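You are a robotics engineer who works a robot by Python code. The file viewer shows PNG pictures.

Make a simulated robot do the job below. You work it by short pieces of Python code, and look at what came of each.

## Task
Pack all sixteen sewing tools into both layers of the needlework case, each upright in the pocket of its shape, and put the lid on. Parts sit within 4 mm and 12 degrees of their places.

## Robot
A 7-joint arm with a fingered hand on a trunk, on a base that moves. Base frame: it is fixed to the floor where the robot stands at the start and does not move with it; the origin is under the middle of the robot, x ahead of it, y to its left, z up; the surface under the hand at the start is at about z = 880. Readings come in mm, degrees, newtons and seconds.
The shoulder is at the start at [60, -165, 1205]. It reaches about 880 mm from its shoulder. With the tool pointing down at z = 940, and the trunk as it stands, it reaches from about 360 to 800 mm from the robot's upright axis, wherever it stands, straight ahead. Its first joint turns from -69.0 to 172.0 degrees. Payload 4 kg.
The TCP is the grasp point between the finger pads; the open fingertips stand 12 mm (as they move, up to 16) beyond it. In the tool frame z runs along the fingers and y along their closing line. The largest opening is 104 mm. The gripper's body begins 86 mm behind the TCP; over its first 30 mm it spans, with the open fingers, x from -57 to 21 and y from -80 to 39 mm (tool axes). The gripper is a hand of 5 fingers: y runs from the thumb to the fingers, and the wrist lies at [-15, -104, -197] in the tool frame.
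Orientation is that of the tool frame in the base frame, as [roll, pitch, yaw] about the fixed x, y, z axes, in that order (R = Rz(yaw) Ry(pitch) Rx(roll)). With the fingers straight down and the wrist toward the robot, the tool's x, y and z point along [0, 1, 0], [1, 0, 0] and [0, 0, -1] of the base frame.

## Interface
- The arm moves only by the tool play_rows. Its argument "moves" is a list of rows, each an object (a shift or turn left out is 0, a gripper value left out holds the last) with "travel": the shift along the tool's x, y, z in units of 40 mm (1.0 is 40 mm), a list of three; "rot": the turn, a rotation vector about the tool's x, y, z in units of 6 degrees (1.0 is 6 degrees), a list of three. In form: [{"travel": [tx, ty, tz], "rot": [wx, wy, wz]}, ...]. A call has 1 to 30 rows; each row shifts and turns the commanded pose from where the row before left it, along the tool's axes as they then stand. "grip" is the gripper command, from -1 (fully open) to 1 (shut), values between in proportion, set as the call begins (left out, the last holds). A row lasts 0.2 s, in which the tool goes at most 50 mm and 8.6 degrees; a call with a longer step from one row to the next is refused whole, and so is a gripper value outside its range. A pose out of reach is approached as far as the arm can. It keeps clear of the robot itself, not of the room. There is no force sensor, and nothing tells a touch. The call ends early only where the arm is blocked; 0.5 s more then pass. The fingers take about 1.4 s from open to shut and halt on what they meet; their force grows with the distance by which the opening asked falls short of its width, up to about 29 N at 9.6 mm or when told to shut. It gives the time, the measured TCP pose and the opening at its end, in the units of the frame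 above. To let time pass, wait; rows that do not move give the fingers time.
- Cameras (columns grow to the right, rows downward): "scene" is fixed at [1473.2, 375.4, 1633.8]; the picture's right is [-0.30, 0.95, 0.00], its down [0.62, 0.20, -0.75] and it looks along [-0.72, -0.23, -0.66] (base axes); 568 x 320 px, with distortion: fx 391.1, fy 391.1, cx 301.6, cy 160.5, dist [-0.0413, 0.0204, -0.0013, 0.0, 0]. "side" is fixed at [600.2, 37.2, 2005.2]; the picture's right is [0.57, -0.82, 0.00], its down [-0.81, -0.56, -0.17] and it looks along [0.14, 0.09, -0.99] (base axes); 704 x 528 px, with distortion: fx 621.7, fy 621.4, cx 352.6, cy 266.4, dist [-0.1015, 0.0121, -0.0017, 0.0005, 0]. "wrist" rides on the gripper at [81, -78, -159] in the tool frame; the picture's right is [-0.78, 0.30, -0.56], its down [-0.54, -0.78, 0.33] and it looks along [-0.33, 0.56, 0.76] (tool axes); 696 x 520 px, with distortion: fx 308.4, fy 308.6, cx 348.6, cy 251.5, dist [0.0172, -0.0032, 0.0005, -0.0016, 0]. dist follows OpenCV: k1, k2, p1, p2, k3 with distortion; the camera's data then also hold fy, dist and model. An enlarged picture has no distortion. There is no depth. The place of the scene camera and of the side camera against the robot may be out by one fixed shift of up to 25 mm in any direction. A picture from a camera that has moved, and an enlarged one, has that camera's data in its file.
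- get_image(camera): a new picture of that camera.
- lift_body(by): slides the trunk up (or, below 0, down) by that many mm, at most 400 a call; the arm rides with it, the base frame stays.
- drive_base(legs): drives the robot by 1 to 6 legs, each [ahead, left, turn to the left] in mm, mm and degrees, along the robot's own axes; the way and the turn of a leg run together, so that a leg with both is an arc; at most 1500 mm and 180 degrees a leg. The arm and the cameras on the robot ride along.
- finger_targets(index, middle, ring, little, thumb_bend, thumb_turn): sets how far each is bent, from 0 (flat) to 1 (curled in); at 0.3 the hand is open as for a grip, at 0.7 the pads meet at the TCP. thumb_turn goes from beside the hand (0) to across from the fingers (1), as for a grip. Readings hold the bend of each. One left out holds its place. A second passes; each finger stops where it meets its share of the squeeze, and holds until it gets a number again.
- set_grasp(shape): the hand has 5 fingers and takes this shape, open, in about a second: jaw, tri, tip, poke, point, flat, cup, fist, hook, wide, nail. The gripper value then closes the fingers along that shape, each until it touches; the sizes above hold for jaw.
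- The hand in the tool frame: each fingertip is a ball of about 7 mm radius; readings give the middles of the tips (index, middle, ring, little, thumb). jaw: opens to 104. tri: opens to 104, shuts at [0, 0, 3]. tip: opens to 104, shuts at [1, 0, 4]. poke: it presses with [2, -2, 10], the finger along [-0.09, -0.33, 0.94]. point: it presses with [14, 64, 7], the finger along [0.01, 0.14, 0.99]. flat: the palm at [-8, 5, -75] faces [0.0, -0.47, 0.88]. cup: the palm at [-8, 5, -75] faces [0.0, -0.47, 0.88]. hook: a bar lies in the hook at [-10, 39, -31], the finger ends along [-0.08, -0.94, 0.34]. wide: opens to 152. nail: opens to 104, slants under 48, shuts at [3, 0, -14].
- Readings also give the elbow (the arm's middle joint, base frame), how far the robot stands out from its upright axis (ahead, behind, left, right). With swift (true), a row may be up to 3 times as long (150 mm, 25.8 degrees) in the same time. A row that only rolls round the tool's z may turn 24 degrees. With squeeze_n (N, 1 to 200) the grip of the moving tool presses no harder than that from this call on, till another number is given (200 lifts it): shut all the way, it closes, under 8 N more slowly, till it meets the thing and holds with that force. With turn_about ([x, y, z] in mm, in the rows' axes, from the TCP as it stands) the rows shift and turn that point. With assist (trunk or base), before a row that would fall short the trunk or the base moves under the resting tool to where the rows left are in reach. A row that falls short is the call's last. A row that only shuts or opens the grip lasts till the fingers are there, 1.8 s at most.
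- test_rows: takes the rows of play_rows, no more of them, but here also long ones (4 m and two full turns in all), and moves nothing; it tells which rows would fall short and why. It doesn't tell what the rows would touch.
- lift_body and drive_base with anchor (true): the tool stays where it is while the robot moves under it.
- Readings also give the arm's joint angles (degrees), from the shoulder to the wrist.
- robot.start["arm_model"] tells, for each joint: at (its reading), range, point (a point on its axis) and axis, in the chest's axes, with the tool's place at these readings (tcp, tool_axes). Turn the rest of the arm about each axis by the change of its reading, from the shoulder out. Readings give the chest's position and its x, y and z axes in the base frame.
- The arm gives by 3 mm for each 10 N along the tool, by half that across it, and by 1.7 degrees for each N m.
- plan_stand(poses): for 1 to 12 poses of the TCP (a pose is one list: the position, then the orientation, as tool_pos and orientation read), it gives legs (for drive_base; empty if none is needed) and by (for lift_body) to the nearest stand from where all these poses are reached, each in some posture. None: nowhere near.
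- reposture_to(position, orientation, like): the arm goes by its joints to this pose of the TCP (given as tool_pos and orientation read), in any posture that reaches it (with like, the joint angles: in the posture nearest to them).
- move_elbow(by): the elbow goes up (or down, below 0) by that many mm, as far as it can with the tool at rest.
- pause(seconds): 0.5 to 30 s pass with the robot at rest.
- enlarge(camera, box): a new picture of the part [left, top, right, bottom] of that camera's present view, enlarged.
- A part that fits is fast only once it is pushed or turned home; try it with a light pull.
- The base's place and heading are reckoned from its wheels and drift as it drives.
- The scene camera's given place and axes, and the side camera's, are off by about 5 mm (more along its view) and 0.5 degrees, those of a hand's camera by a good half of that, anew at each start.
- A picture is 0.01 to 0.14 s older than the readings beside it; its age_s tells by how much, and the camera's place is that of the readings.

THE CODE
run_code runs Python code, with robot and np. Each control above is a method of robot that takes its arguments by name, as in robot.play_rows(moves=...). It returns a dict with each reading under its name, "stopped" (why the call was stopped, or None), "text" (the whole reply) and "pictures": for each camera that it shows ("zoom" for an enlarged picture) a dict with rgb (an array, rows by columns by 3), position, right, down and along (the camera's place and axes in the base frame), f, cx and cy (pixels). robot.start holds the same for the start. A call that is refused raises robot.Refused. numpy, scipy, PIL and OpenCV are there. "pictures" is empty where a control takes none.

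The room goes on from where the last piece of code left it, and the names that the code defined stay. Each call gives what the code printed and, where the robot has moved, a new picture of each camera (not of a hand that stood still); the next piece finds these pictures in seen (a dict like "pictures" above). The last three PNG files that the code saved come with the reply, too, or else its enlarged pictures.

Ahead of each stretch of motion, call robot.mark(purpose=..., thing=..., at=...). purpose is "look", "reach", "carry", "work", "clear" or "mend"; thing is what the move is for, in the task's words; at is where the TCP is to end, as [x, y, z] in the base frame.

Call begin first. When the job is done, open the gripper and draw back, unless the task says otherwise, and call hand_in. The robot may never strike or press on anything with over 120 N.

Request:
begin()

```text
The code runs in /workdir/runs/start0.
t: 0.0
tool_pos: [473.3, -195.8, 1139.2]
orientation: [-179.8, -0.1, 90.0]
gripper_width: 103.5
shape: jaw
bend: [0.3, 0.3, 0.3, 0.3, 0.3, 0.97]
fingertips: [[6.4, 58.1, 3.6], [-11.3, 58.7, 3.4], [-28.6, 58.9, -0.1], [-43.0, 57.2, -19.0], [0.0, -59.6, 2.0]]
joint angles: [-15.9, 130.7, 27.2, 125.7, 92.0, -50.6, 62.4]
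elbow: [139.4, -417.5, 1421.3]
trunk travel left (down, up): [-700.0, 210.0]
robot x, y, heading: [-5.4, 3.2, -0.2]
stands out: [550.0, 240.0, 240.0, 501.0]
chest position: [2.4, -2.9, 1205.4]
chest axes: [[1.0, 0.0, -0.0016], [0.0, 1.0, 0.0029], [0.0016, -0.0029, 1.0]]
at 0 s; pictures: scene, wrist, side
```

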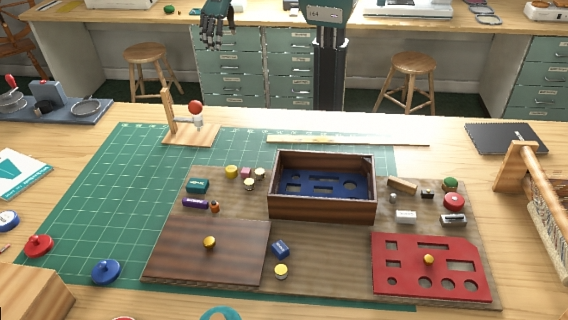

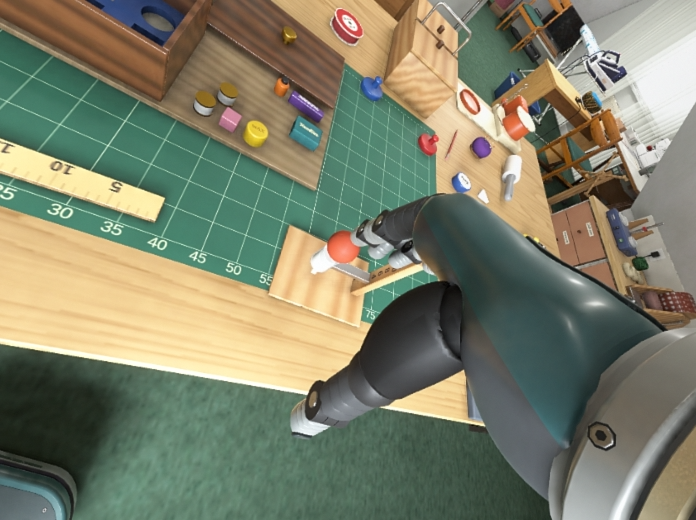

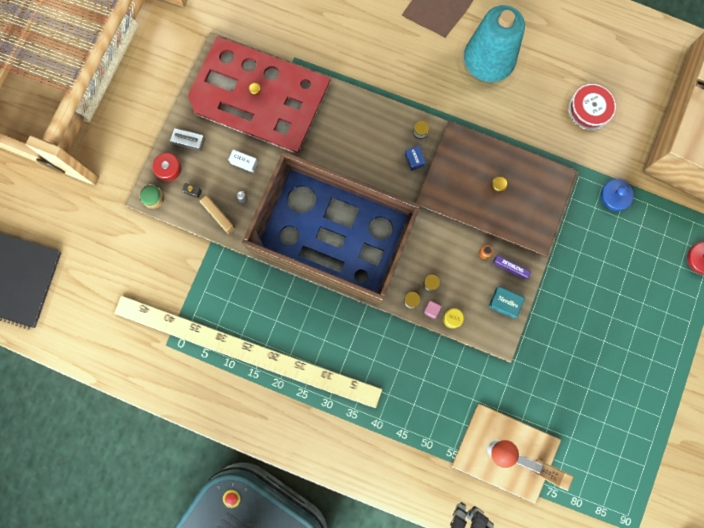

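```python
import cv2, json, os
from PIL import Image
print(robot.start.keys())
print(robot.start['arm_model'])
for k,v in robot.start['pictures'].items():
    print(k,{a:b for a,b in v.items() if a!='rgb'})
Z={}
Z['s1']=robot.enlarge(camera='side',box=[115,20,345,250])['pictures']['zoom']
Z['s2']=robot.enlarge(camera='side',box=[235,140,425,310])['pictures']['zoom']
Z['s3']=robot.enlarge(camera='side',box=[380,100,590,370])['pictures']['zoom']
for k,v in Z.items():
    print(k,v['rgb'].shape,{a:b for a,b in v.items() if a!='rgb'})
```

```text
dict_keys(['stopped', 'text', 't', 'tool_pos', 'orientation', 'gripper_width', 'shape', 'bend', 'fingertips', 'joint angles', 'elbow', 'trunk travel left (down, up)', 'robot x, y, heading', 'stands out', 'chest position', 'chest axes', 'pictures', 'arm_model'])
{'at': [-15.87, 130.69, 27.25, 125.72, 92.03, -50.63, 62.43], 'range': [[-66.0, 170.0], [-23.0, 147.0], [-147.0, 147.0], [2.0, 144.0], [-164.0, 164.0], [-115.0, 115.0], [-172.0, 172.0]], 'point': [[58.0, -91.5, 0.3], [58.0, -161.5, 0.5], [76.1, -238.6, 64.7], [137.3, -412.7, 216.4], [219.7, -351.4, 197.6], [364.9, -202.5, 133.8], [398.1, -202.7, 89.9]], 'axis': [[0.0, -1.0, 0.0029], [-0.9623, 0.0008, 0.2719], [0.1773, -0.7564, 0.6297], [-0.2573, 0.5819, 0.7715], [0.6677, 0.6841, -0.2934], [0.7072, -0.46, 0.5369], [0.6032, -0.0036, -0.7976]], 'slides': [False, False, False, False, False, False, False], 'tcp': [469.7, -188.5, -63.3], 'tool_axes': [[-0.0004, 1.0, -0.0049], [1.0, 0.0004, 0.0017], [0.0017, -0.0049, -1.0]]}
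scene {'position': array([1473.2,  375.4, 1633.8]), 'right': array([-0.3039,  0.9527,  0.    ]), 'down': array([ 0.6249,  0.1993, -0.7548]), 'along': array([-0.7191, -0.2294, -0.6559]), 'f': 391.1, 'cx': 301.6, 'cy': 160.5, 'fy': 391.1, 'dist': array([-0.0413,  0.0204, -0.0013,  0.    ,  0.    ]), 'model': 'radial', 'age_s': 0.134}
wrist {'position': array([ 394.7, -113.9, 1297.9]), 'right': array([ 0.2953, -0.7766,  0.5565]), 'down': array([-0.7774, -0.5338, -0.3325]), 'along': array([ 0.5554, -0.3344, -0.7614]), 'f': 308.4, 'cx': 348.6, 'cy': 251.5, 'fy': 308.6, 'dist': array([ 0.0172, -0.0032,  0.0005, -0.0016,  0.    ]), 'model': 'radial', 'age_s': 0.112}
side {'position': array([ 600.2,   37.2, 2005.2]), 'right': array([ 0.5675, -0.8233,  0.    ]), 'down': array([-0.8121, -0.5598, -0.165 ]), 'along': array([ 0.1359,  0.0937, -0.9863]), 'f': 621.7, 'cx': 352.6, 'cy': 266.4, 'fy': 621.4, 'dist': array([-0.1015,  0.0121, -0.0017,  0.0005,  0.    ]), 'model': 'radial', 'age_s': 0.121}
s1 (525, 704, 3) {'position': array([ 600.2,   37.2, 2005.2]), 'right': array([ 0.5675, -0.8233,  0.    ]), 'down': array([-0.8121, -0.5598, -0.165 ]), 'along': array([ 0.1359,  0.0937, -0.9863]), 'f': 1373.6, 'cx': 631.1, 'cy': 560.9, 'age_s': 0.121}
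s2 (525, 704, 3) {'position': array([ 600.2,   37.2, 2005.2]), 'right': array([ 0.5675, -0.8233,  0.    ]), 'down': array([-0.8121, -0.5598, -0.165 ]), 'along': array([ 0.1359,  0.0937, -0.9863]), 'f': 1905.6, 'cx': 422.0, 'cy': 390.1, 'age_s': 0.121}
s3 (525, 704, 3) {'position': array([ 600.2,   37.2, 2005.2]), 'right': array([ 0.5675, -0.8233,  0.    ]), 'down': array([-0.8121, -0.5598, -0.165 ]), 'along': array([ 0.1359,  0.0937, -0.9863]), 'f': 1183.9, 'cx': 95.0, 'cy': 323.3, 'age_s': 0.121}
at 0 s; pictures: 002_zoom.png, 003_zoom.png, 004_zoom.png
```

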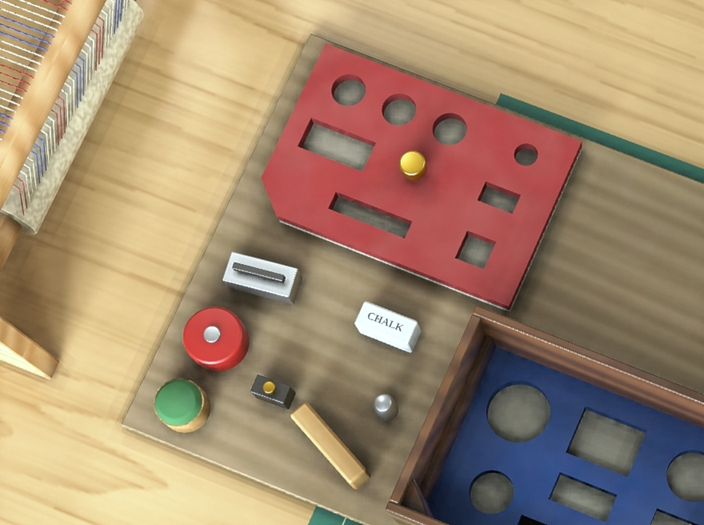

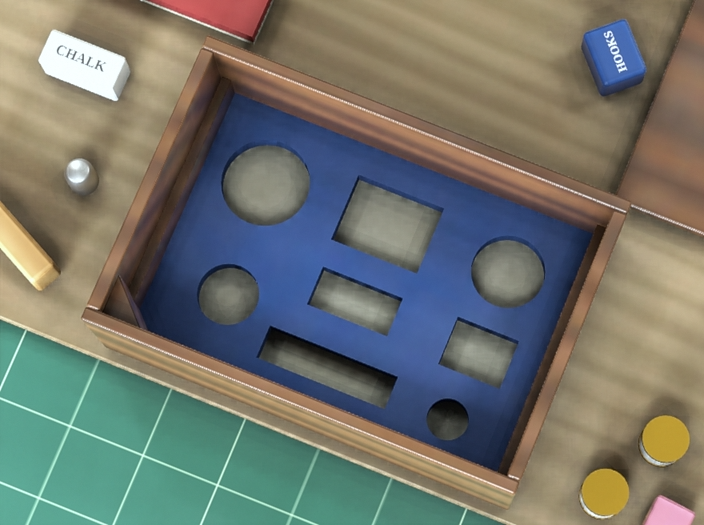

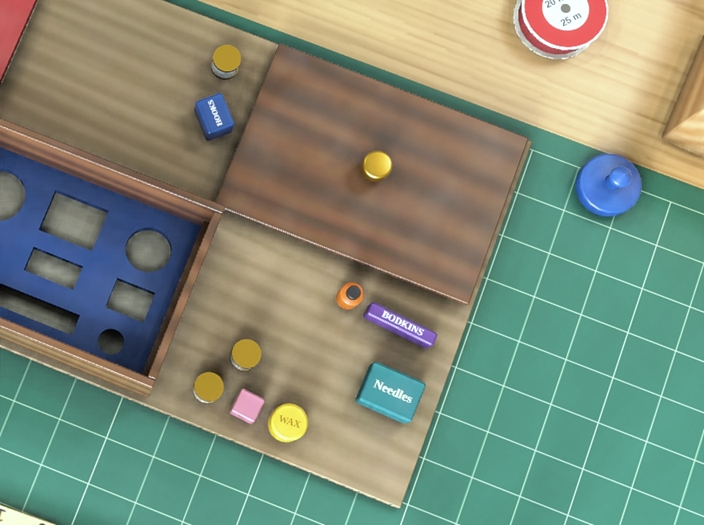

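```python
Z['c1']=robot.enlarge(camera='scene',box=[165,150,285,230])['pictures']['zoom']
Z['c2']=robot.enlarge(camera='scene',box=[255,140,395,230])['pictures']['zoom']
Z['c3']=robot.enlarge(camera='scene',box=[370,160,490,240])['pictures']['zoom']
```

```text
at 0 s; pictures: 005_zoom.png, 006_zoom.png, 007_zoom.png
```

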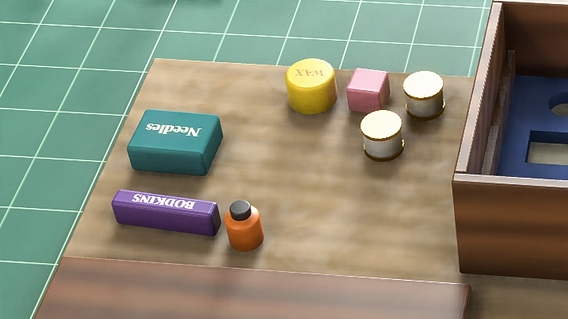

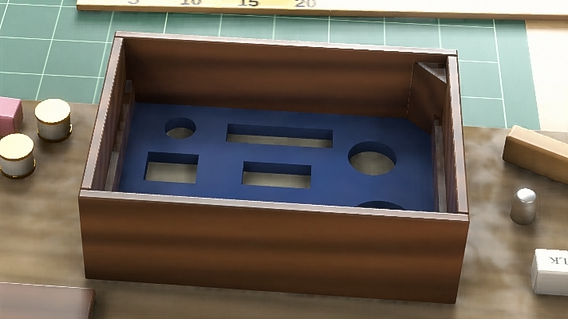

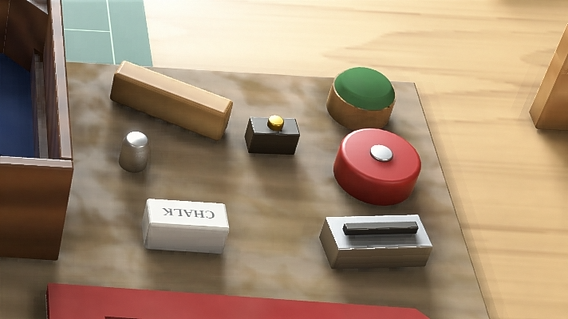

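```python
Z['c4']=robot.enlarge(camera='scene',box=[130,205,310,305])['pictures']['zoom']
Z['c5']=robot.enlarge(camera='scene',box=[360,220,510,315])['pictures']['zoom']
Z['c6']=robot.enlarge(camera='scene',box=[235,225,330,290])['pictures']['zoom']
```

```text
at 0 s; pictures: 008_zoom.png, 009_zoom.png, 010_zoom.png
```

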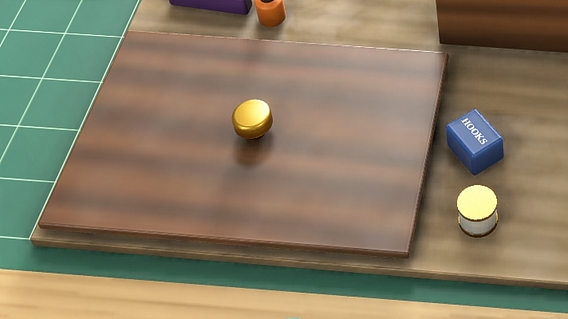

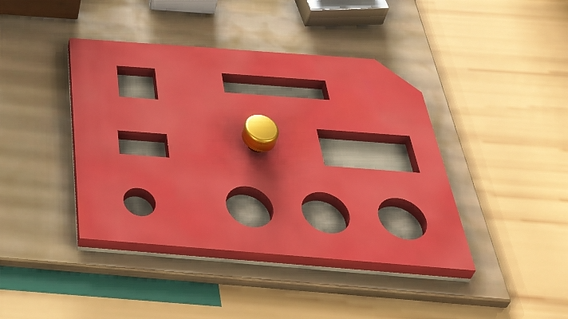

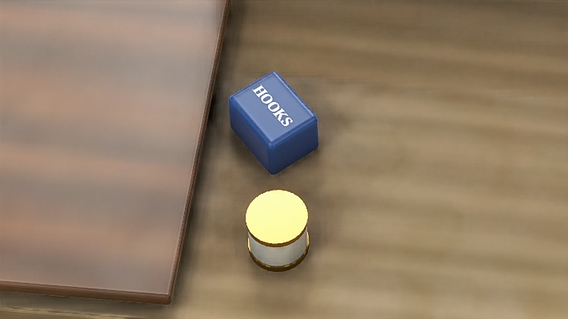

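```python
from scipy.spatial.transform import Rotation as Rot
from scipy.optimize import least_squares
np.set_printoptions(precision=1,suppress=True,linewidth=160)
def camR(c):
    M=np.array([c['right'],c['down'],c['along']],float)
    U,S,Vt=np.linalg.svd(M); return U@Vt
def proj(c,P):
    P=np.atleast_2d(np.array(P,float))
    q=(P-np.array(c['position']))@camR(c).T
    x=q[:,0]/q[:,2]; y=q[:,1]/q[:,2]
    if 'dist' in c and c['dist'] is not None:
        k1,k2,p1,p2,k3=c['dist']; r2=x*x+y*y
        s=1+k1*r2+k2*r2**2+k3*r2**3
        x,y=x*s+2*p1*x*y+p2*(r2+2*x*x), y*s+p1*(r2+2*y*y)+2*p2*x*y
    return np.stack([c['f']*x+c['cx'],c.get('fy',c['f'])*y+c['cy']],1)
def ray(c,uv):
    uv=np.atleast_2d(np.array(uv,float))
    K=np.array([[c['f'],0,c['cx']],[0,c.get('fy',c['f']),c['cy']],[0,0,1]])
    if 'dist' in c and c['dist'] is not None:
        n=cv2.undistortPoints(uv.reshape(-1,1,2),K,np.array(c['dist'],float)).reshape(-1,2)
    else:
        n=(uv-[c['cx'],c['cy']])/[c['f'],c.get('fy',c['f'])]
    d=np.c_[n,np.ones(len(n))]@camR(c)
    return d/np.linalg.norm(d,axis=1,keepdims=True)
def onz(c,uv,z):
    d=ray(c,uv); p=np.array(c['position'],float)
    return p+d*((z-p[2])/d[:,2])[:,None]
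def tri(obs):
    A=np.zeros((3,3));b=np.zeros(3);L=[]
    for c,uv in obs:
        d=ray(c,uv)[0];p=np.array(c['position'],float)
        M=np.eye(3)-np.outer(d,d);A+=M;b+=M@p;L.append((M,p))
    X=np.linalg.solve(A,b)
    return X,np.array([np.linalg.norm(M@(X-p)) for M,p in L])
S0=robot.start['pictures']
for n,a,b in [('case far-left',(Z['s2'],(207,38)),(Z['c2'],(469,214))),('case far-right',(Z['s2'],(630,204)),(Z['c2'],(79,190))),('near-left',(Z['s2'],(83,319)),(Z['c2'],(457,50))),('near-right',(Z['s2'],(517,491)),(Z['c2'],(116,32))),
  ('lid knob',(Z['s3'],(377,164)),(Z['c4'],(252,112))),('tray knob',(Z['s1'],(412,162)),(Z['c5'],(260,128))),('tape',(Z['s1'],(212,334)),(Z['c3'],(381,152))),
  ('board nl',(Z['s1'],(123,425)),(Z['c3'],(415,83))),('board nr',(Z['s3'],(399,506)),(Z['c1'],(155,59))),('board fl',(Z['s1'],(312,34)),(Z['c5'],(510,299))),('board fr',(Z['s3'],(531,141)),(Z['c4'],(31,238))),
  ('blue hole',(Z['s2'],(228,295)),(Z['c2'],(372,158))),('blue hole small',(Z['s2'],(447,419)),(Z['c2'],(180,127))),('red hole',(Z['s1'],(526,154)),(Z['c5'],(139,202))),
  ('spool',(Z['s3'],(226,58)),(Z['c6'],(277,217))),('needles',(Z['s3'],(392,392)),(Z['c1'],(174,129))),('wax',(Z['s3'],(289,423)),(Z['c1'],(311,73)))]:
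    print(n,*tri([a,b]))
# mosaics
def mosaic(cam,x0,y0,x1,y1,w,h,ov=0.25):
    out=[]
    for y in np.arange(y0,y1-h*ov,h*(1-ov)):
        for x in np.arange(x0,x1-w*ov,w*(1-ov)):
            out.append(robot.enlarge(camera=cam,box=[int(x),int(y),int(x+w),int(y+h)])['pictures']['zoom'])
    return out
MS=mosaic('side',115,20,590,370,116,87)
MC=mosaic('scene',135,140,510,315,94,53)
print(len(MS),len(MC),MS[0]['f']/621.7,MC[0]['f']/391.1)
```

```text
case far-left [837.7 351.3 979.7] [2.9 2.9]
case far-right [892.3 102.3 977.9] [3.4 3.4]
near-left [668.2 315.2 972.7] [3. 3.]
near-right [724.5  64.9 972.2] [4.2 4.2]
lid knob [1023.1   10.5  928.1] [4. 4.]
tray knob [922.9 484.1 927.4] [1.7 1.7]
tape [709.8 535.8 916.9] [2.2 2.2]
board nl [606.9 561.9 890.6] [3.1 3.1]
board nr [ 770.6 -183.9  888.1] [4.7 4.7]
board fl [979.2 640.8 896.4] [3. 3.]
board fr [1141.8 -101.9  892.4] [4.3 4.3]
blue hole [732.5 270.5 907.6] [2.8 2.8]
blue hole small [744.4 122.8 908.1] [3.3 3.3]
red hole [989.2 416.9 908.9] [2.5 2.5]
spool [1036.2  186.9  915. ] [2.9 2.9]
needles [ 851.7 -118.3  912. ] [4.5 4.5]
wax [773.6 -55.2 912.1] [4.6 4.6]
Traceback (most recent call last):
  File "code4", line 51, in <module>
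    MC=mosaic('scene',135,140,510,315,94,53)
  File "code4", line 48, in mosaic
    out.append(robot.enlarge(camera=cam,box=[int(x),int(y),int(x+w),int(y+h)])['pictures']['zoom'])
               ~~~~~~~~~~~~~^^^^^^^^^^^^^^^^^^^^^^^^^^^^^^^^^^^^^^^^^^^^^^^^^^
Refused: 352 is not a number from 0 to 320
at 0 s; pictures: 064_zoom.png, 065_zoom.png, 066_zoom.png
```

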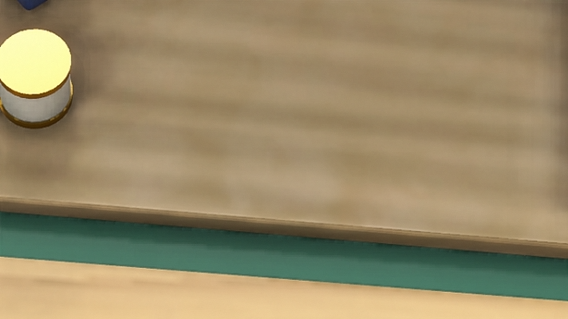

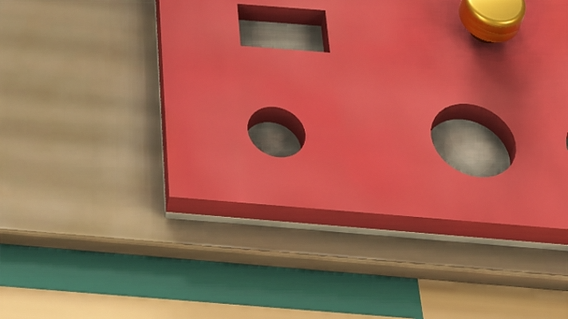

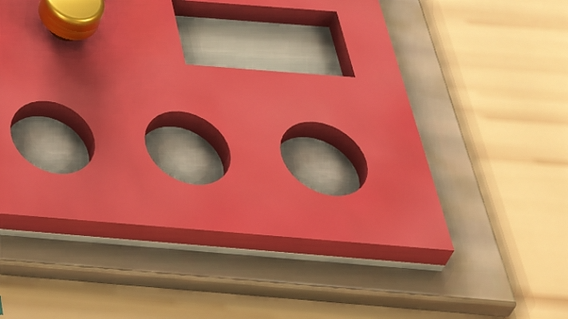

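```python
def mosaic(cam,x0,y0,x1,y1,w,h,ov=0.25):
    out=[]
    nx=int(np.ceil((x1-x0-w)/(w*(1-ov))))+1; ny=int(np.ceil((y1-y0-h)/(h*(1-ov))))+1
    for y in np.linspace(y0,y1-h,max(ny,1)):
        for x in np.linspace(x0,x1-w,max(nx,1)):
            out.append(robot.enlarge(camera=cam,box=[int(x),int(y),int(x+w),int(y+h)])['pictures']['zoom'])
    return out
def stitch(M,f):
    xs=[];ys=[]
    for m in M:
        h,w=m['rgb'].shape[:2]
        xs+=[(0-m['cx'])/m['f'],(w-m['cx'])/m['f']]; ys+=[(0-m['cy'])/m['f'],(h-m['cy'])/m['f']]
    cx=-min(xs)*f; cy=-min(ys)*f; W=int((max(xs)-min(xs))*f);H=int((max(ys)-min(ys))*f)
    acc=np.zeros((H,W,3),np.float32);wt=np.zeros((H,W),np.float32)
    for m in M:
        h,w=m['rgb'].shape[:2]; s=f/m['f']
        A=np.array([[s,0,cx-s*m['cx']],[0,s,cy-s*m['cy']]])
        ww=np.outer(np.minimum(np.arange(h),np.arange(h)[::-1]),np.minimum(np.arange(w),np.arange(w)[::-1])).astype(np.float32)**2+1e-3
        wv=cv2.warpAffine(ww,A,(W,H)); acc+=cv2.warpAffine(m['rgb'].astype(np.float32),A,(W,H),flags=cv2.INTER_CUBIC,borderMode=cv2.BORDER_REPLICATE)*wv[...,None]; wt+=wv
    c={k:M[0][k] for k in ['position','right','down','along']}
    c.update(f=f,cx=cx,cy=cy,rgb=np.clip(acc/np.maximum(wt,1e-9)[...,None],0,255).astype(np.uint8))
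    return c
MC=mosaic('scene',135,140,510,315,94,53)
SIDE0=stitch(MS,3600.); SCENE0=stitch(MC,2350.)
print(SIDE0['rgb'].shape,SCENE0['rgb'].shape)
Image.fromarray(SIDE0['rgb']).save('side0.png');Image.fromarray(SCENE0['rgb']).save('scene0.png')
Image.fromarray(cv2.resize(S0['wrist']['rgb'],None,fx=2,fy=2,interpolation=cv2.INTER_CUBIC)).save('w0.png')
```

```text
(2489, 3320, 3) (1068, 2294, 3)
at 0 s; pictures: w0.png
```

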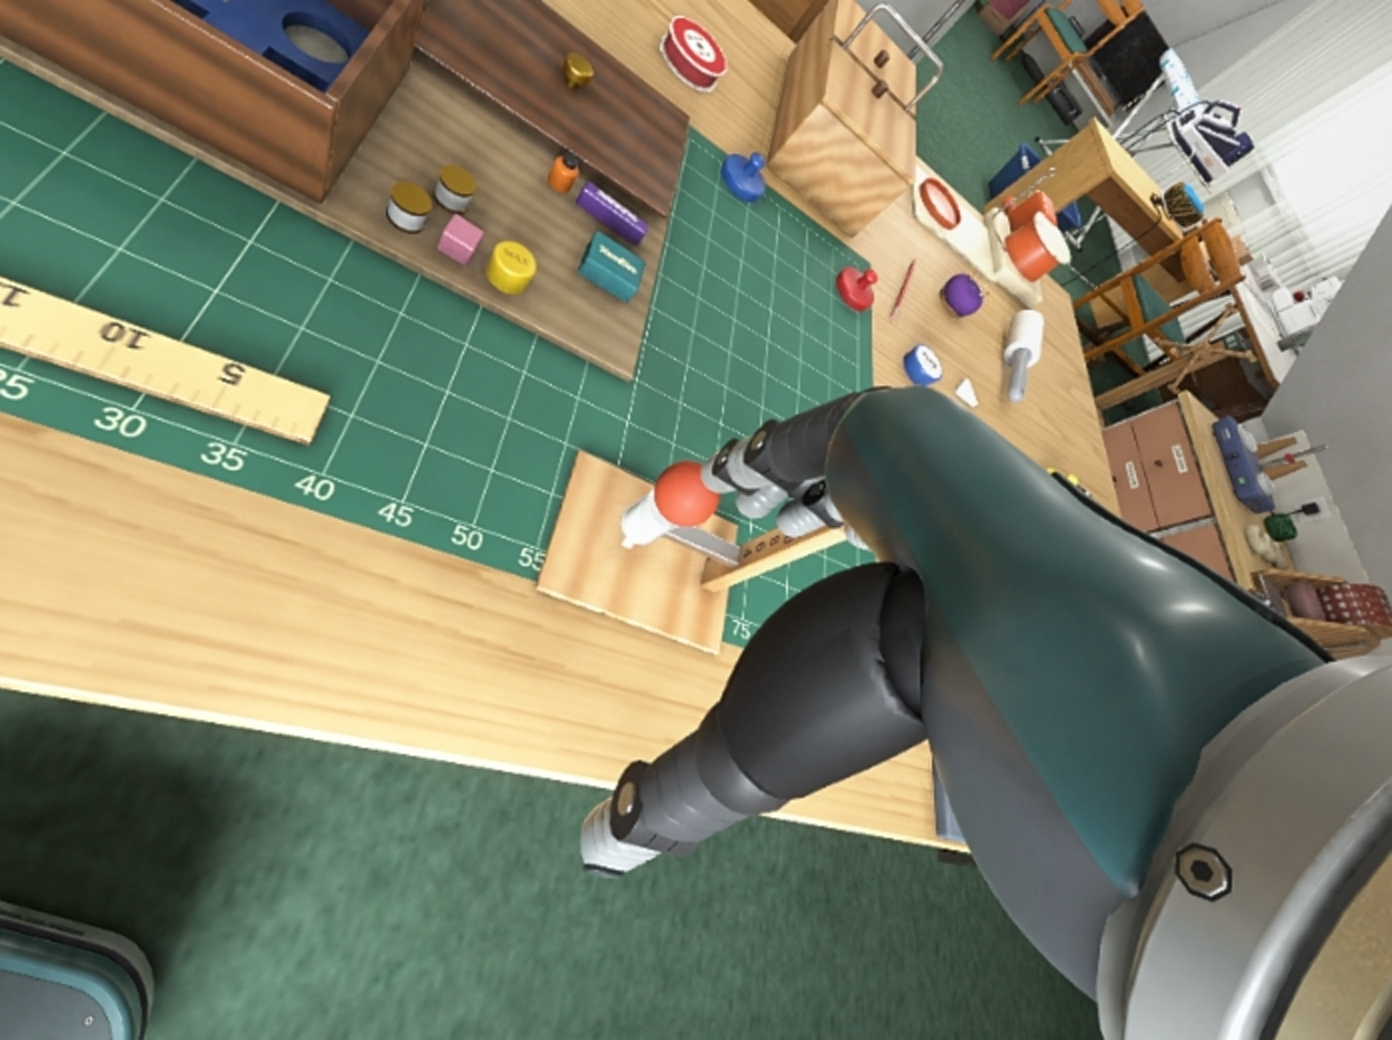

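```python
MW=mosaic('wrist',0,0,400,340,174,130)
WR0=stitch(MW,1230.)
print(WR0['rgb'].shape)
MH=mosaic('side',420,440,530,528,110,82); HAND0s=stitch(MH,3600.)
MH=mosaic('scene',170,0,264,60,94,53); HAND0c=stitch(MH,2350.)
def save(n,img): Image.fromarray(img).save(n)
save('wr0.png',WR0['rgb']); save('h0s.png',HAND0s['rgb']); save('h0c.png',HAND0c['rgb'])
```

```text
(1346, 1579, 3)
at 0 s; pictures: wr0.png, h0s.png, h0c.png
```

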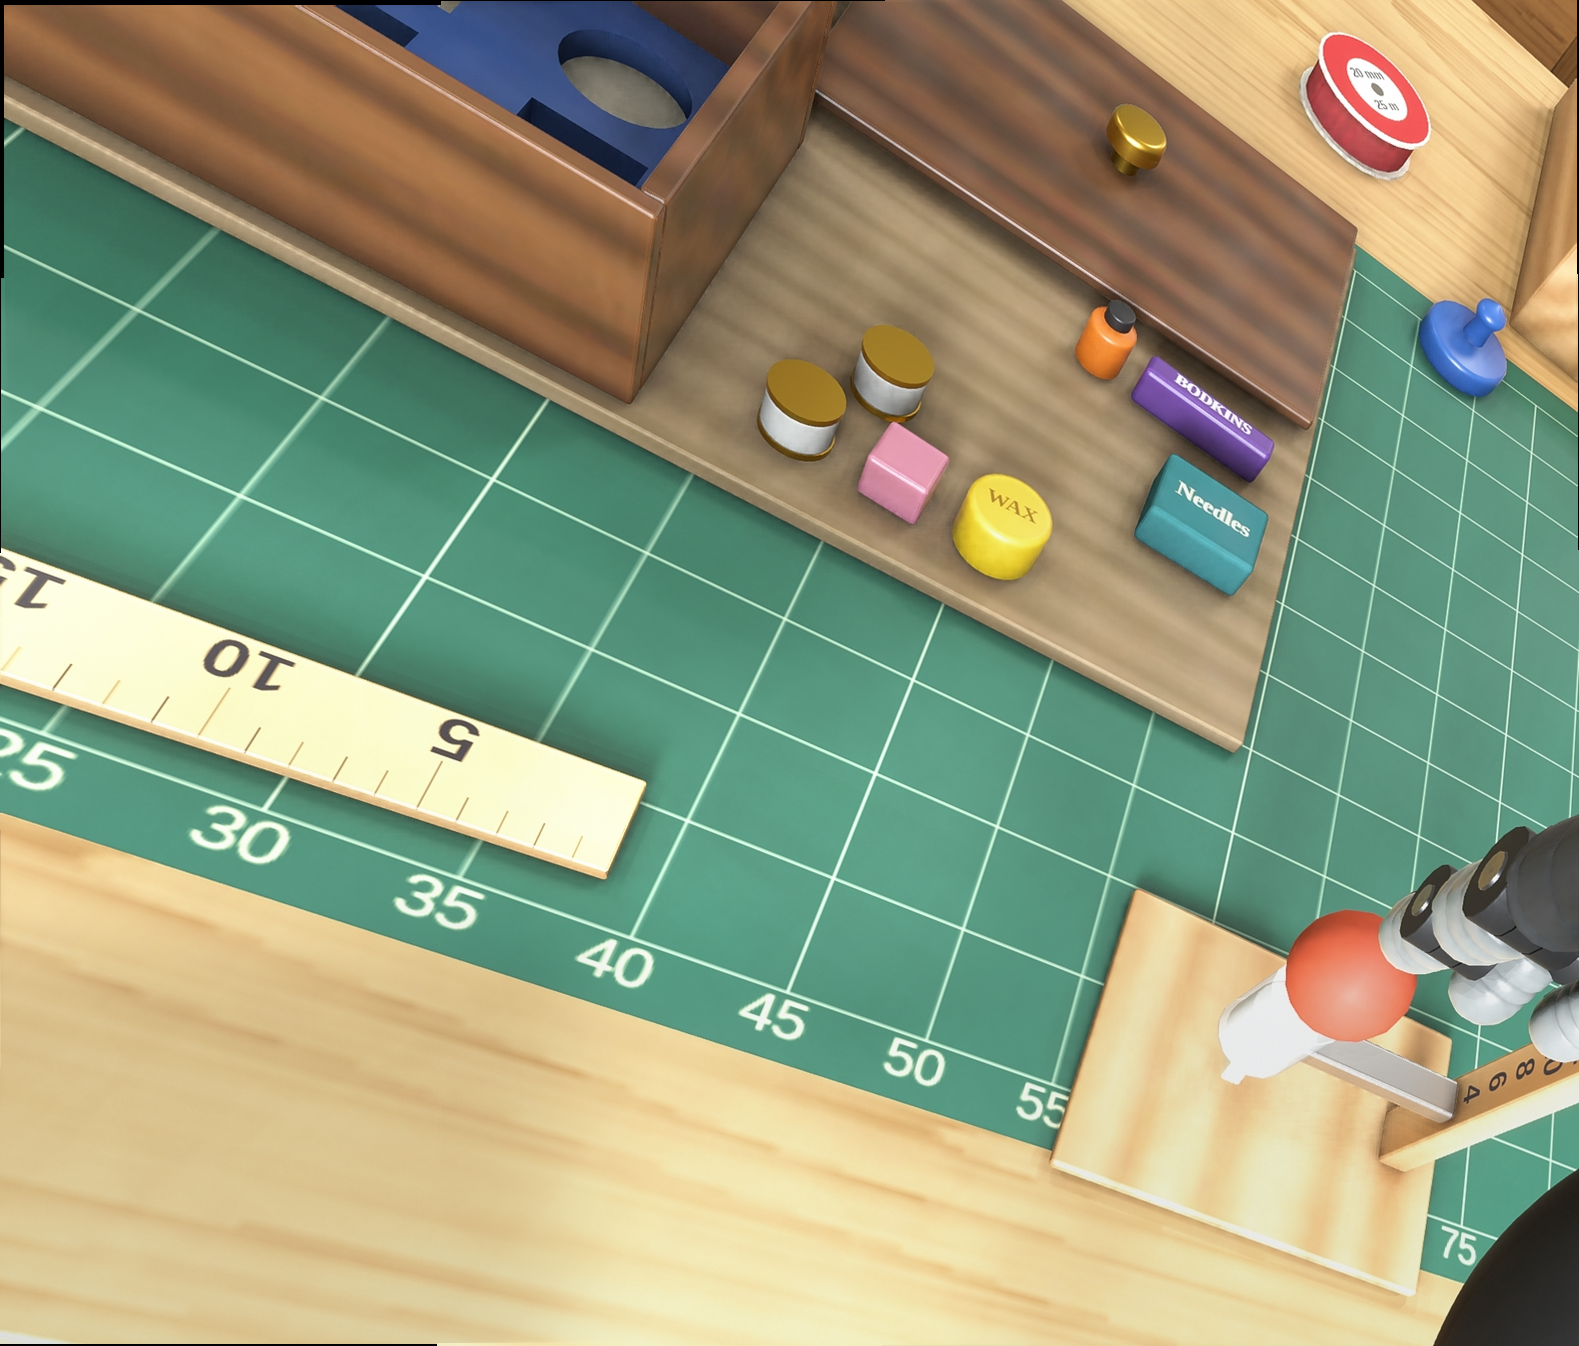

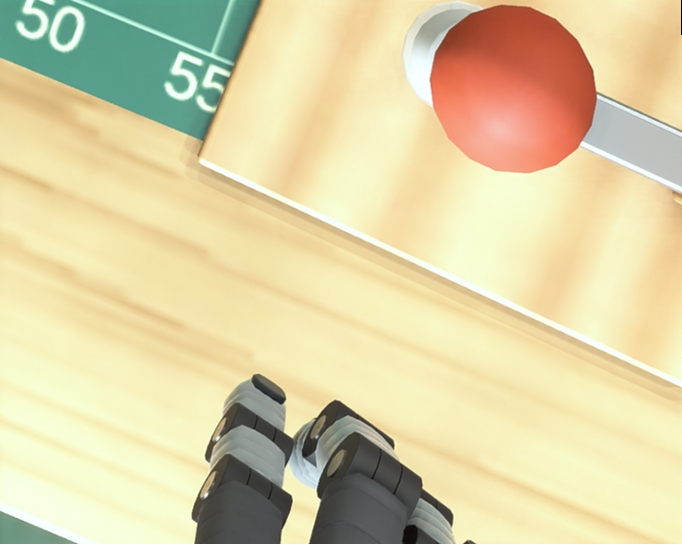

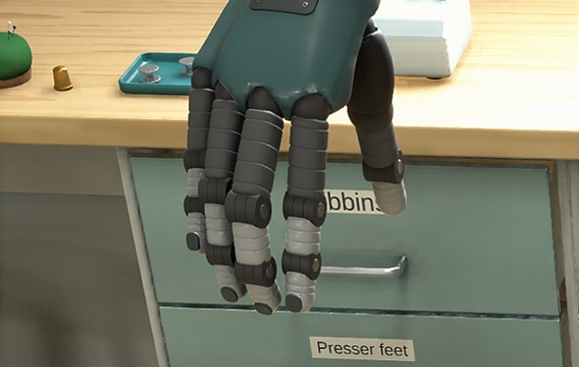

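View /workdir/runs/start0/scene0.png

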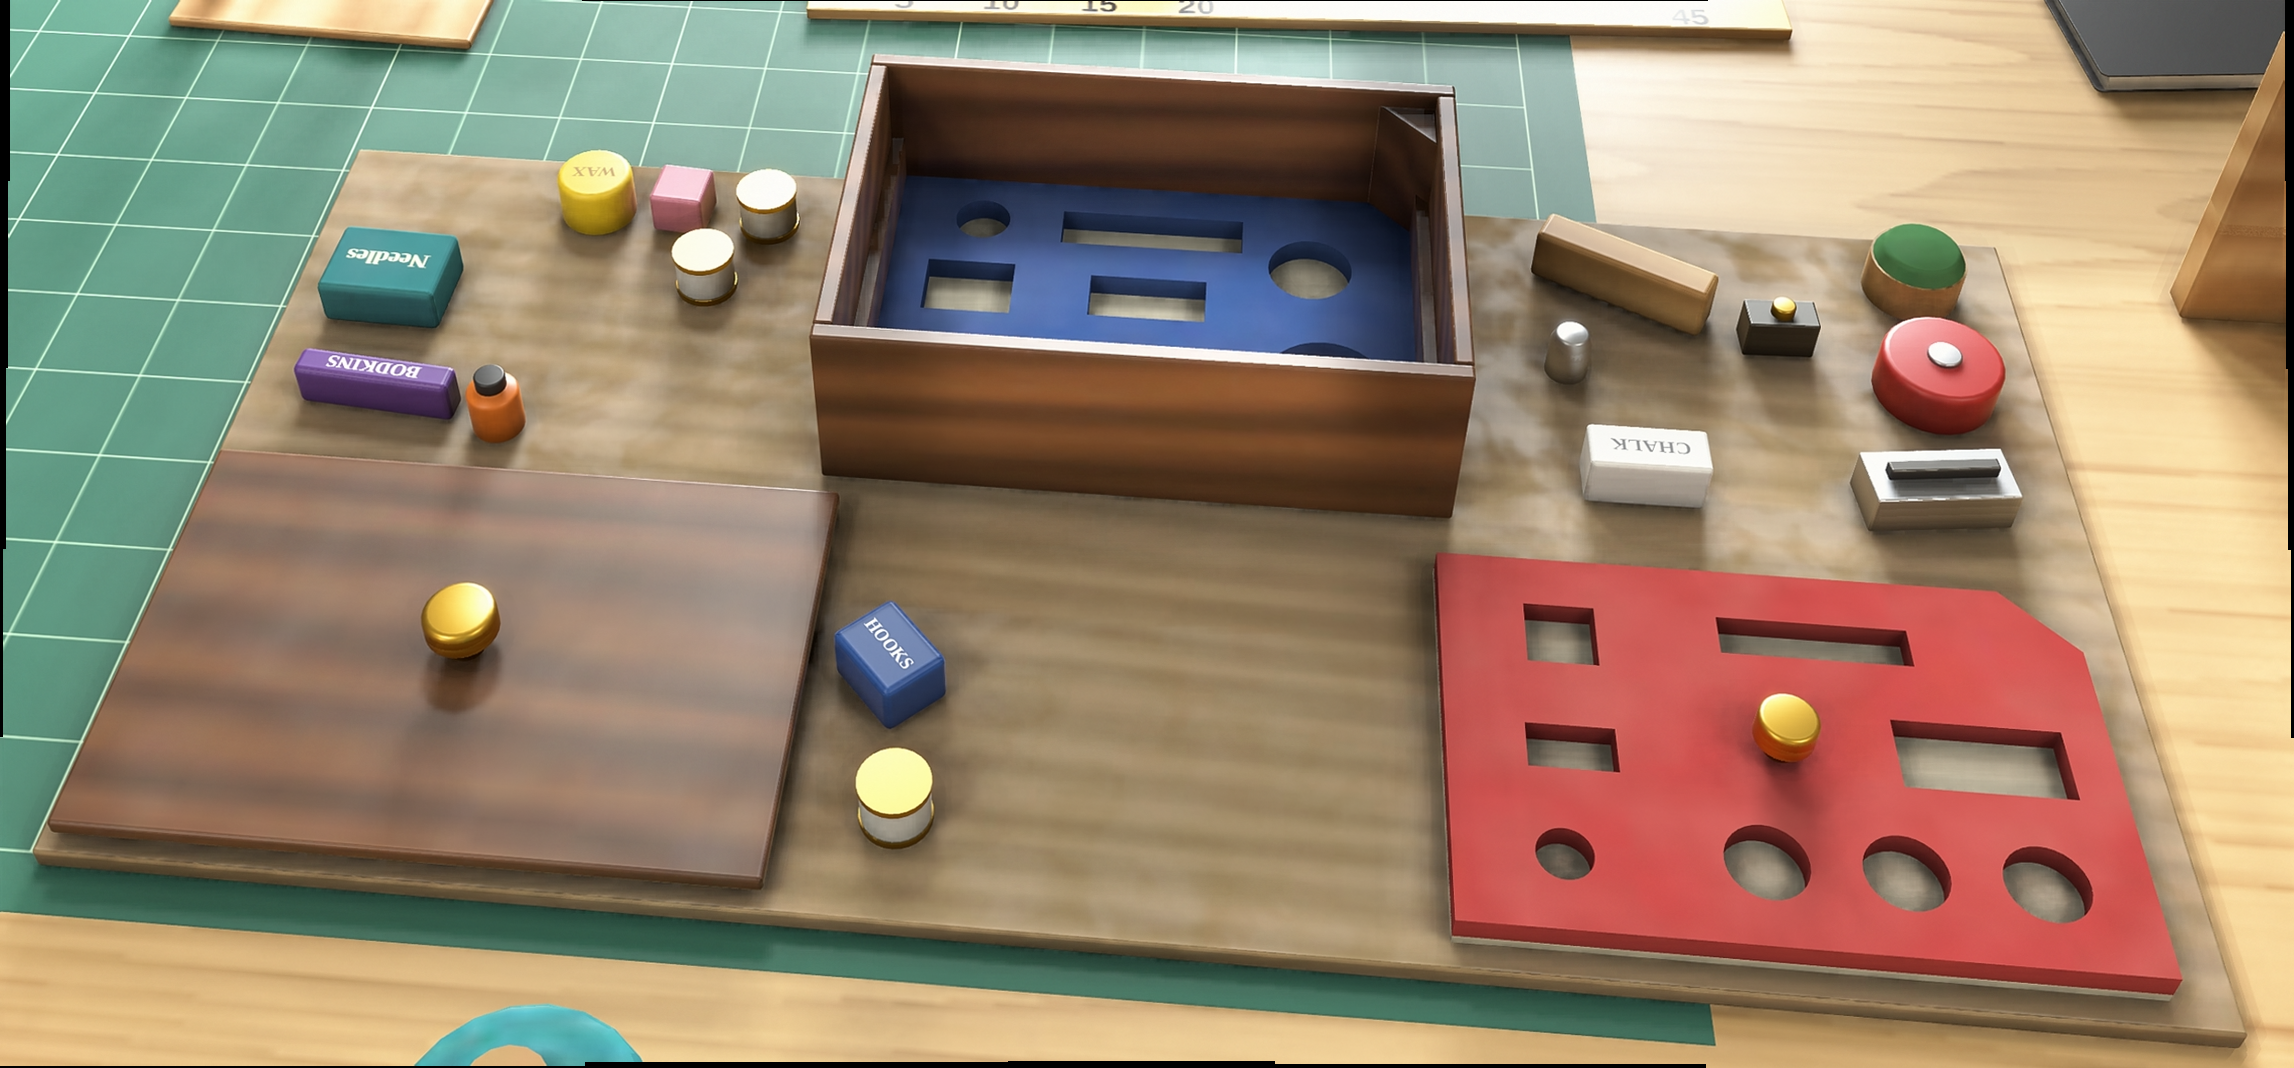

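View /workdir/runs/start0/side0.png

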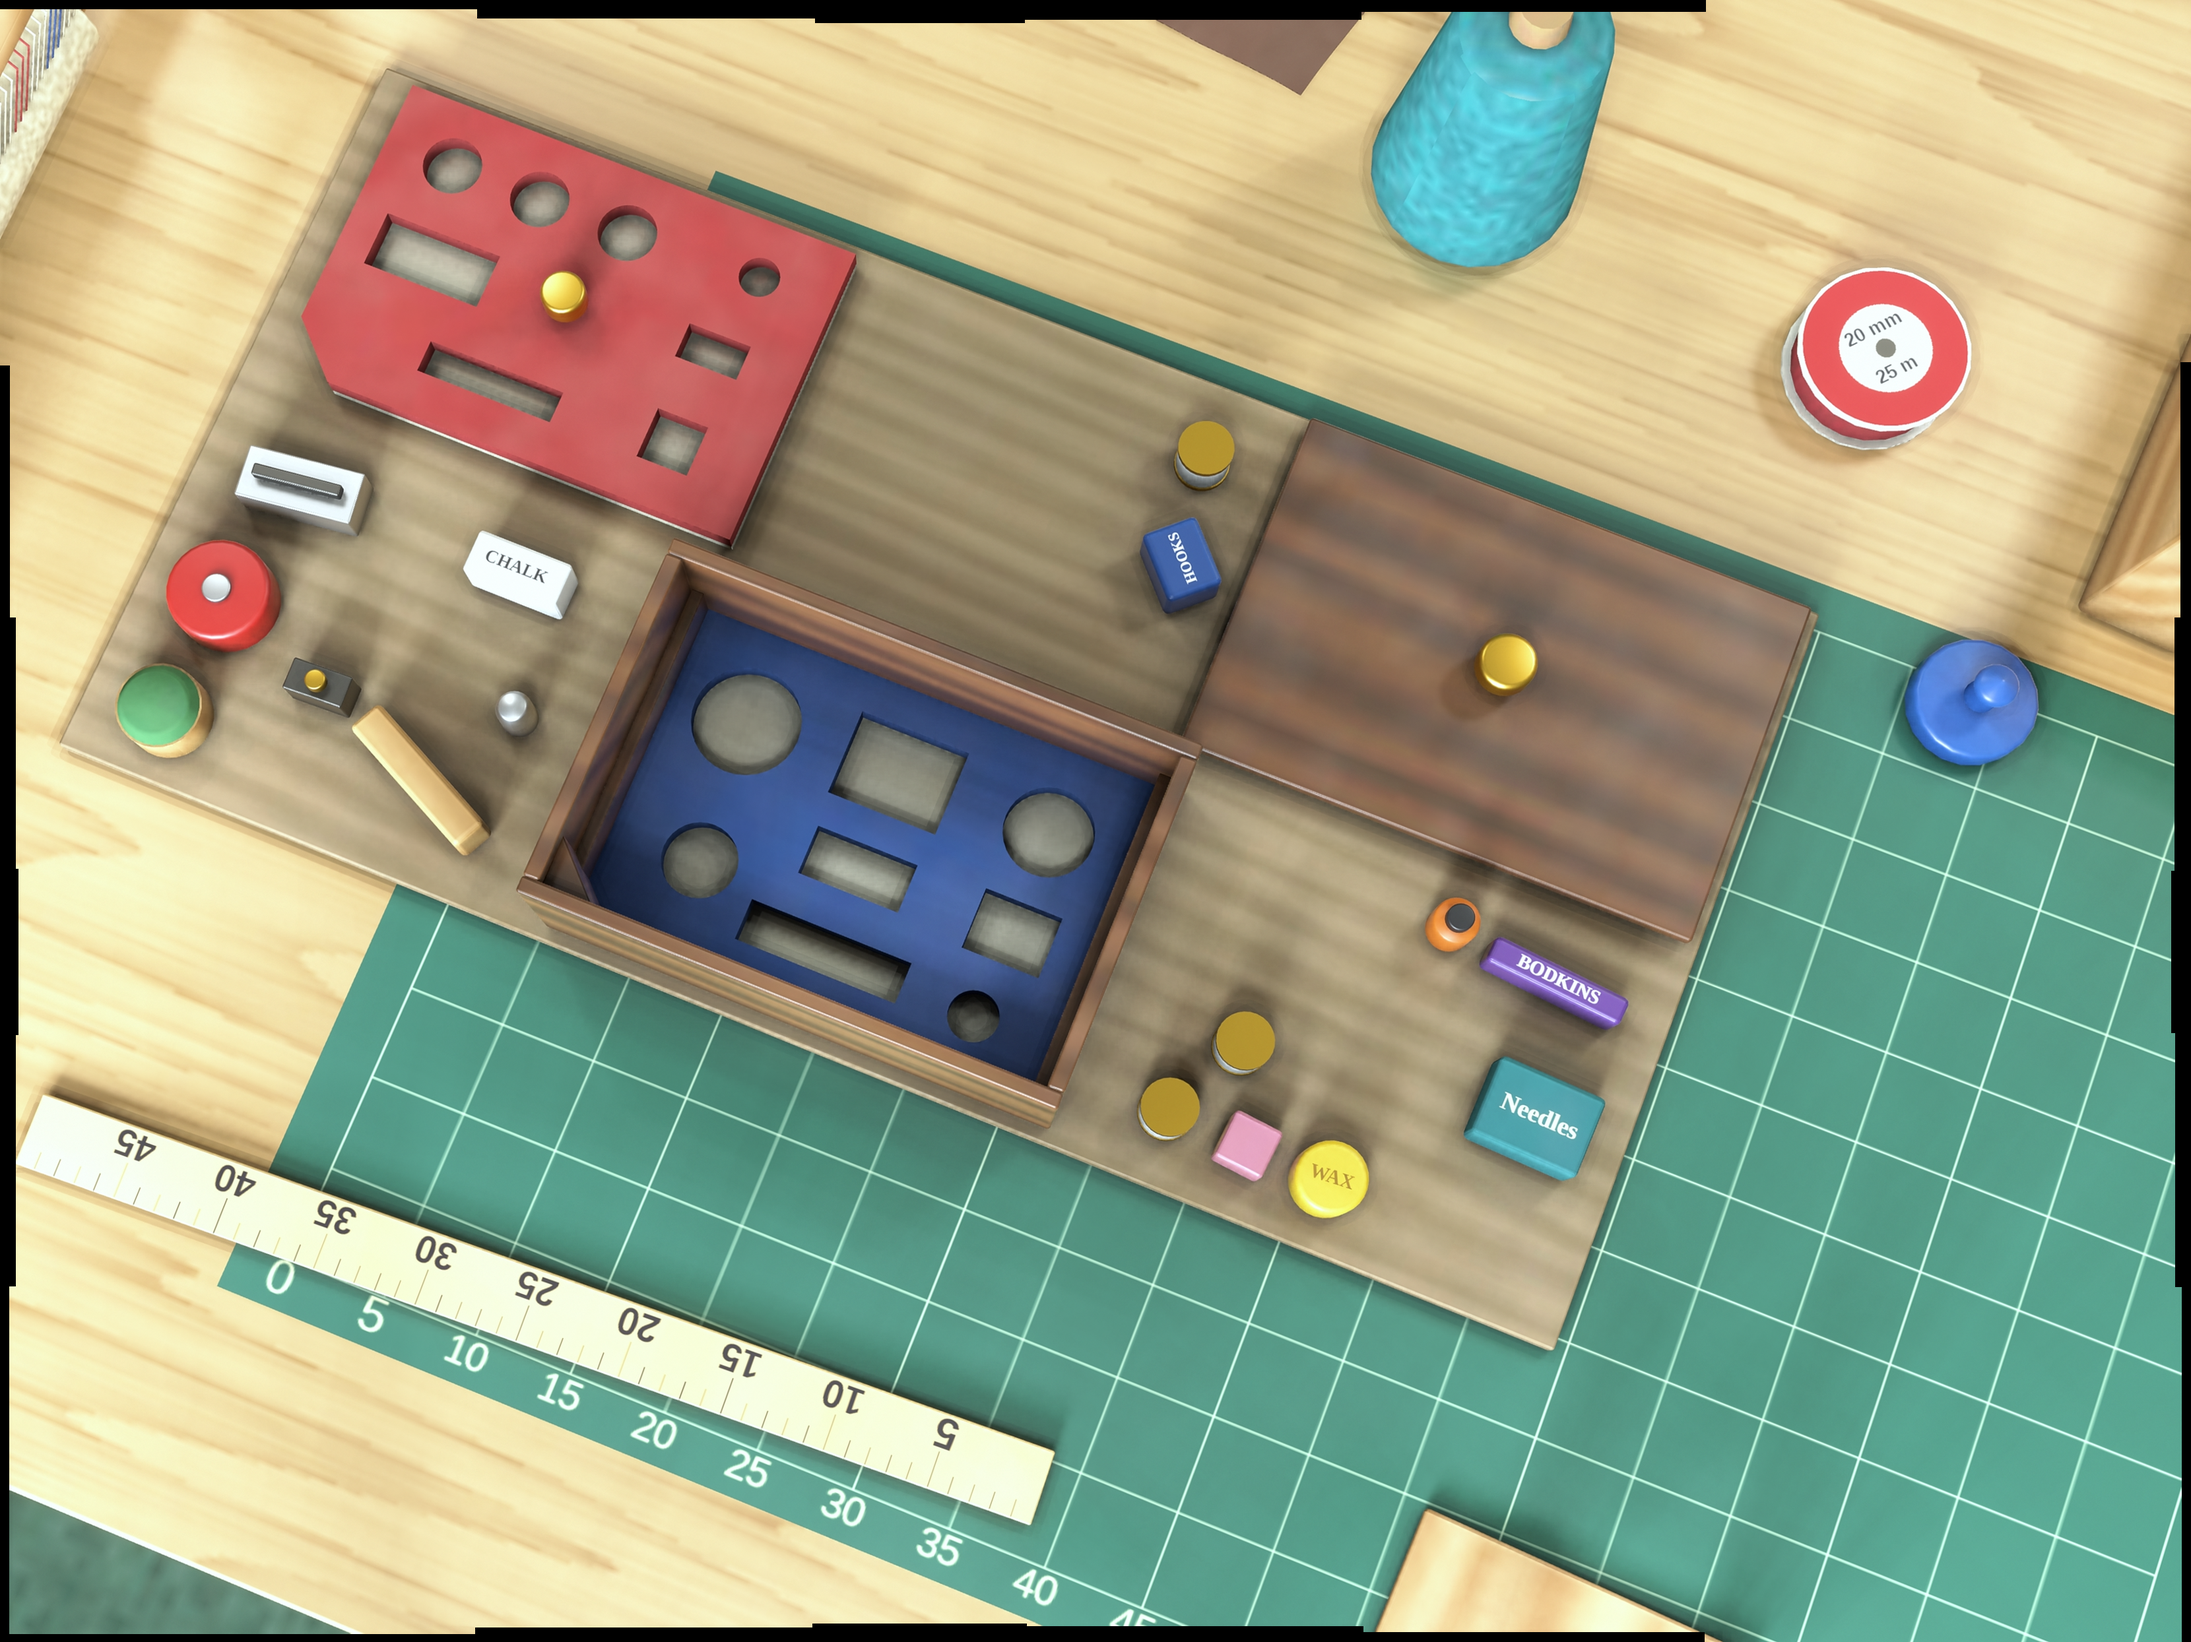

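```python
k=3320/2212
pts=onz(SIDE0,np.array([(1056,1583),(672,1424),(415,997),(2116,744),(1836,637),(1580,1354)])*k,883)
print(pts); print(np.linalg.norm(pts[0]-pts[1]),np.linalg.norm(pts[3]-pts[4]), np.degrees(np.arctan2(*(pts[1]-pts[0])[[1,0]]))-90)
pw=onz(WR0,[(632,936),(789,992),(266,808)],880);print(pw)
th=np.arctan2(*(pts[1]-pts[0])[[1,0]])-np.pi/2
R0=Rot.from_euler('z',th).as_matrix()
print((pts-pts[0])@R0)
```

```text
[[ 556.4  -51.4  883. ]
 [ 515.1  134.2  883. ]
 [ 607.8  350.8  883. ]
 [1173.  -251.2  883. ]
 [1142.4 -112.1  883. ]
 [ 779.4 -193.   883. ]]
190.14570424886406 142.37450587980186 12.564866592061719
[[555.2 -52.9 880. ]
 [564.9 -99.9 880. ]
 [535.4  39.5 880. ]]
[[   0.     0.     0. ]
 [   0.   190.1    0. ]
 [ 137.6  381.3    0. ]
 [ 558.3 -329.2    0. ]
 [ 558.7 -186.8    0. ]
 [ 186.8 -186.8    0. ]]
at 0 s; pictures: none, as the robot has not moved
```

```python
from scipy import ndimage as ndi
def sample(c,P,shape):
    uv=proj(c,P).astype(np.float32)
    q=(P-np.array(c['position']))@camR(c)[2]
    uv[q<=1]=-1e4
    return cv2.remap(c['rgb'],uv[:,0].reshape(shape),uv[:,1].reshape(shape),cv2.INTER_CUBIC)
def xform(c,R,t):
    # new camera with P_new = R P + t
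    d=dict(c); M=camR(c)@R.T
    d['position']=R@np.array(c['position'],float)+t; d['right'],d['down'],d['along']=M
    return d
def perturb(c,p):
    d=dict(c); M=camR(c)@Rot.from_rotvec(p[:3]).as_matrix().T
    d['position']=np.array(c['position'],float)+p[3:6]; d['right'],d['down'],d['along']=M
    return d
GS=np.array([47.,47.])
def detect(c,win=10,res=0.25,rng=((0,13),(-11,9))):
    out=[]
    a=np.arange(-win-6,win+6.01,res); X,Y=np.meshgrid(a,a,indexing='ij')
    H,W=c['rgb'].shape[:2]
    for i in range(*rng[0]):
        for j in range(*rng[1]):
            P0=np.array([i*GS[0],j*GS[1],0])
            if (P0-c['position'])@camR(c)[2]<30: continue
            uv=proj(c,P0)[0]
            if not(5<uv[0]<W-5 and 5<uv[1]<H-5): continue
            im=sample(c,np.c_[X.ravel(),Y.ravel(),0*X.ravel()]+P0,X.shape).astype(float)
            green=(im[...,1]>im[...,0]+18)&(im[...,1]>im[...,2]+2)
            if green.mean()<0.86: continue
            g=im[...,0]
            def peak(pr):
                pr=ndi.gaussian_filter1d(pr,2)-ndi.gaussian_filter1d(pr,14)
                m=np.abs(a)<=win; kk=np.argmax(np.where(m,pr,-1e9))
                if pr[kk]<6: return None
                s=slice(max(kk-8,0),kk+9); w=np.clip(pr[s]-0.3*pr[kk],0,None)
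                return (a[s]*w).sum()/w.sum()
            dx=peak(np.median(g,1)); dy=peak(np.median(g,0))
            if dx is None or dy is None: continue
            out.append((i,j,*proj(c,P0+[dx,dy,0])[0]))
    return np.array(out)
def pnp(c,D,fs=1.0):
    P=np.c_[D[:,0]*GS[0],D[:,1]*GS[1],0*D[:,0]]
    f=lambda p:(proj(perturb(c,p),P)-D[:,2:]).ravel()
    r=least_squares(f,np.zeros(6),loss='soft_l1',f_scale=fs,x_scale=[1e-3]*3+[1]*3)
    e=np.linalg.norm(r.fun.reshape(-1,2),axis=1)
    return perturb(c,r.x),e
Rwb0=R0.T; twb0=-R0.T@np.array([556.4,-51.4,883])
CW={}; DD={}
for n,c in [('side',SIDE0),('scene',SCENE0),('wrist',WR0)]:
    cw=xform(c,Rwb0,twb0)
    for it,win in enumerate([14,8,4]):
        D=detect(cw,win); cw,e=pnp(cw,D)
    print(n,len(D),np.median(e),np.percentile(e,90),cw['position'],xform(c,Rwb0,twb0)['position'])
    CW[n]=cw;DD[n]=D
```

```text
side 77 3.973555853753406 7.878331032515331 [  28.9   69.  1108.5] [  62.    76.9 1122.2]
scene 31 1.2805986679062495 2.5506232422087343 [1011.7  197.7  728.6] [987.7 217.1 750.8]
wrist 54 0.9860010453866221 4.891154363680792 [-174.3  -30.6  411.1] [-171.4  -25.8  414.9]
at 0 s; pictures: none, as the robot has not moved
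```

```python
np.set_printoptions(precision=2)
def joint():
    names=list(CW)
    def f(p):
        r=[]
        for k,n in enumerate(names):
            D=DD[n]; P=np.c_[D[:,0]*p[-1],D[:,1]*GS[1],0*D[:,0]]
            r.append((proj(perturb(CW[n],p[6*k:6*k+6]),P)-D[:,2:]).ravel())
        return np.concatenate(r)
    r=least_squares(f,np.r_[np.zeros(18),GS[0]],loss='soft_l1',f_scale=.5,x_scale=([1e-3]*3+[1]*3)*3+[.1])
    for k,n in enumerate(names): CW[n]=perturb(CW[n],r.x[6*k:6*k+6])
    GS[0]=r.x[-1]
    print(GS,np.median(np.abs(r.fun)),np.percentile(np.abs(r.fun),90))
for it in range(3):
    joint()
    for n in CW: DD[n]=detect(CW[n],4)
for n,c in [('side',SIDE0),('scene',SCENE0),('wrist',WR0)]:
    cw,e=pnp(CW[n],DD[n]); c0=xform(c,Rwb0,twb0)
    print(n,len(e),np.median(e),np.percentile(e,90),cw['position'],c0['position'],np.degrees(Rot.from_matrix(camR(cw).T@camR(c0)).as_rotvec()))
```

```text
[46.07 47.  ] 0.41981422339028995 1.2742895034498813
[46.06 47.  ] 0.41533814630338384 1.1533927663956776
[46.05 47.  ] 0.4381385278389871 1.1494374242664664
side 76 0.9775955788855824 1.4829995328765515 [  59.35   75.19 1109.66] [  62.03   76.95 1122.2 ] [ 0.   -0.16 -0.21]
scene 30 0.4254531082198876 0.736330099442827 [989.36 211.34 743.39] [987.69 217.13 750.8 ] [-0.4   0.38 -0.09]
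wrist 53 0.6894972587499981 1.599546650237519 [-170.68  -26.7   414.48] [-171.42  -25.83  414.9 ] [ 0.09 -0.4   0.44]
at 0 s; pictures: none, as the robot has not moved
```

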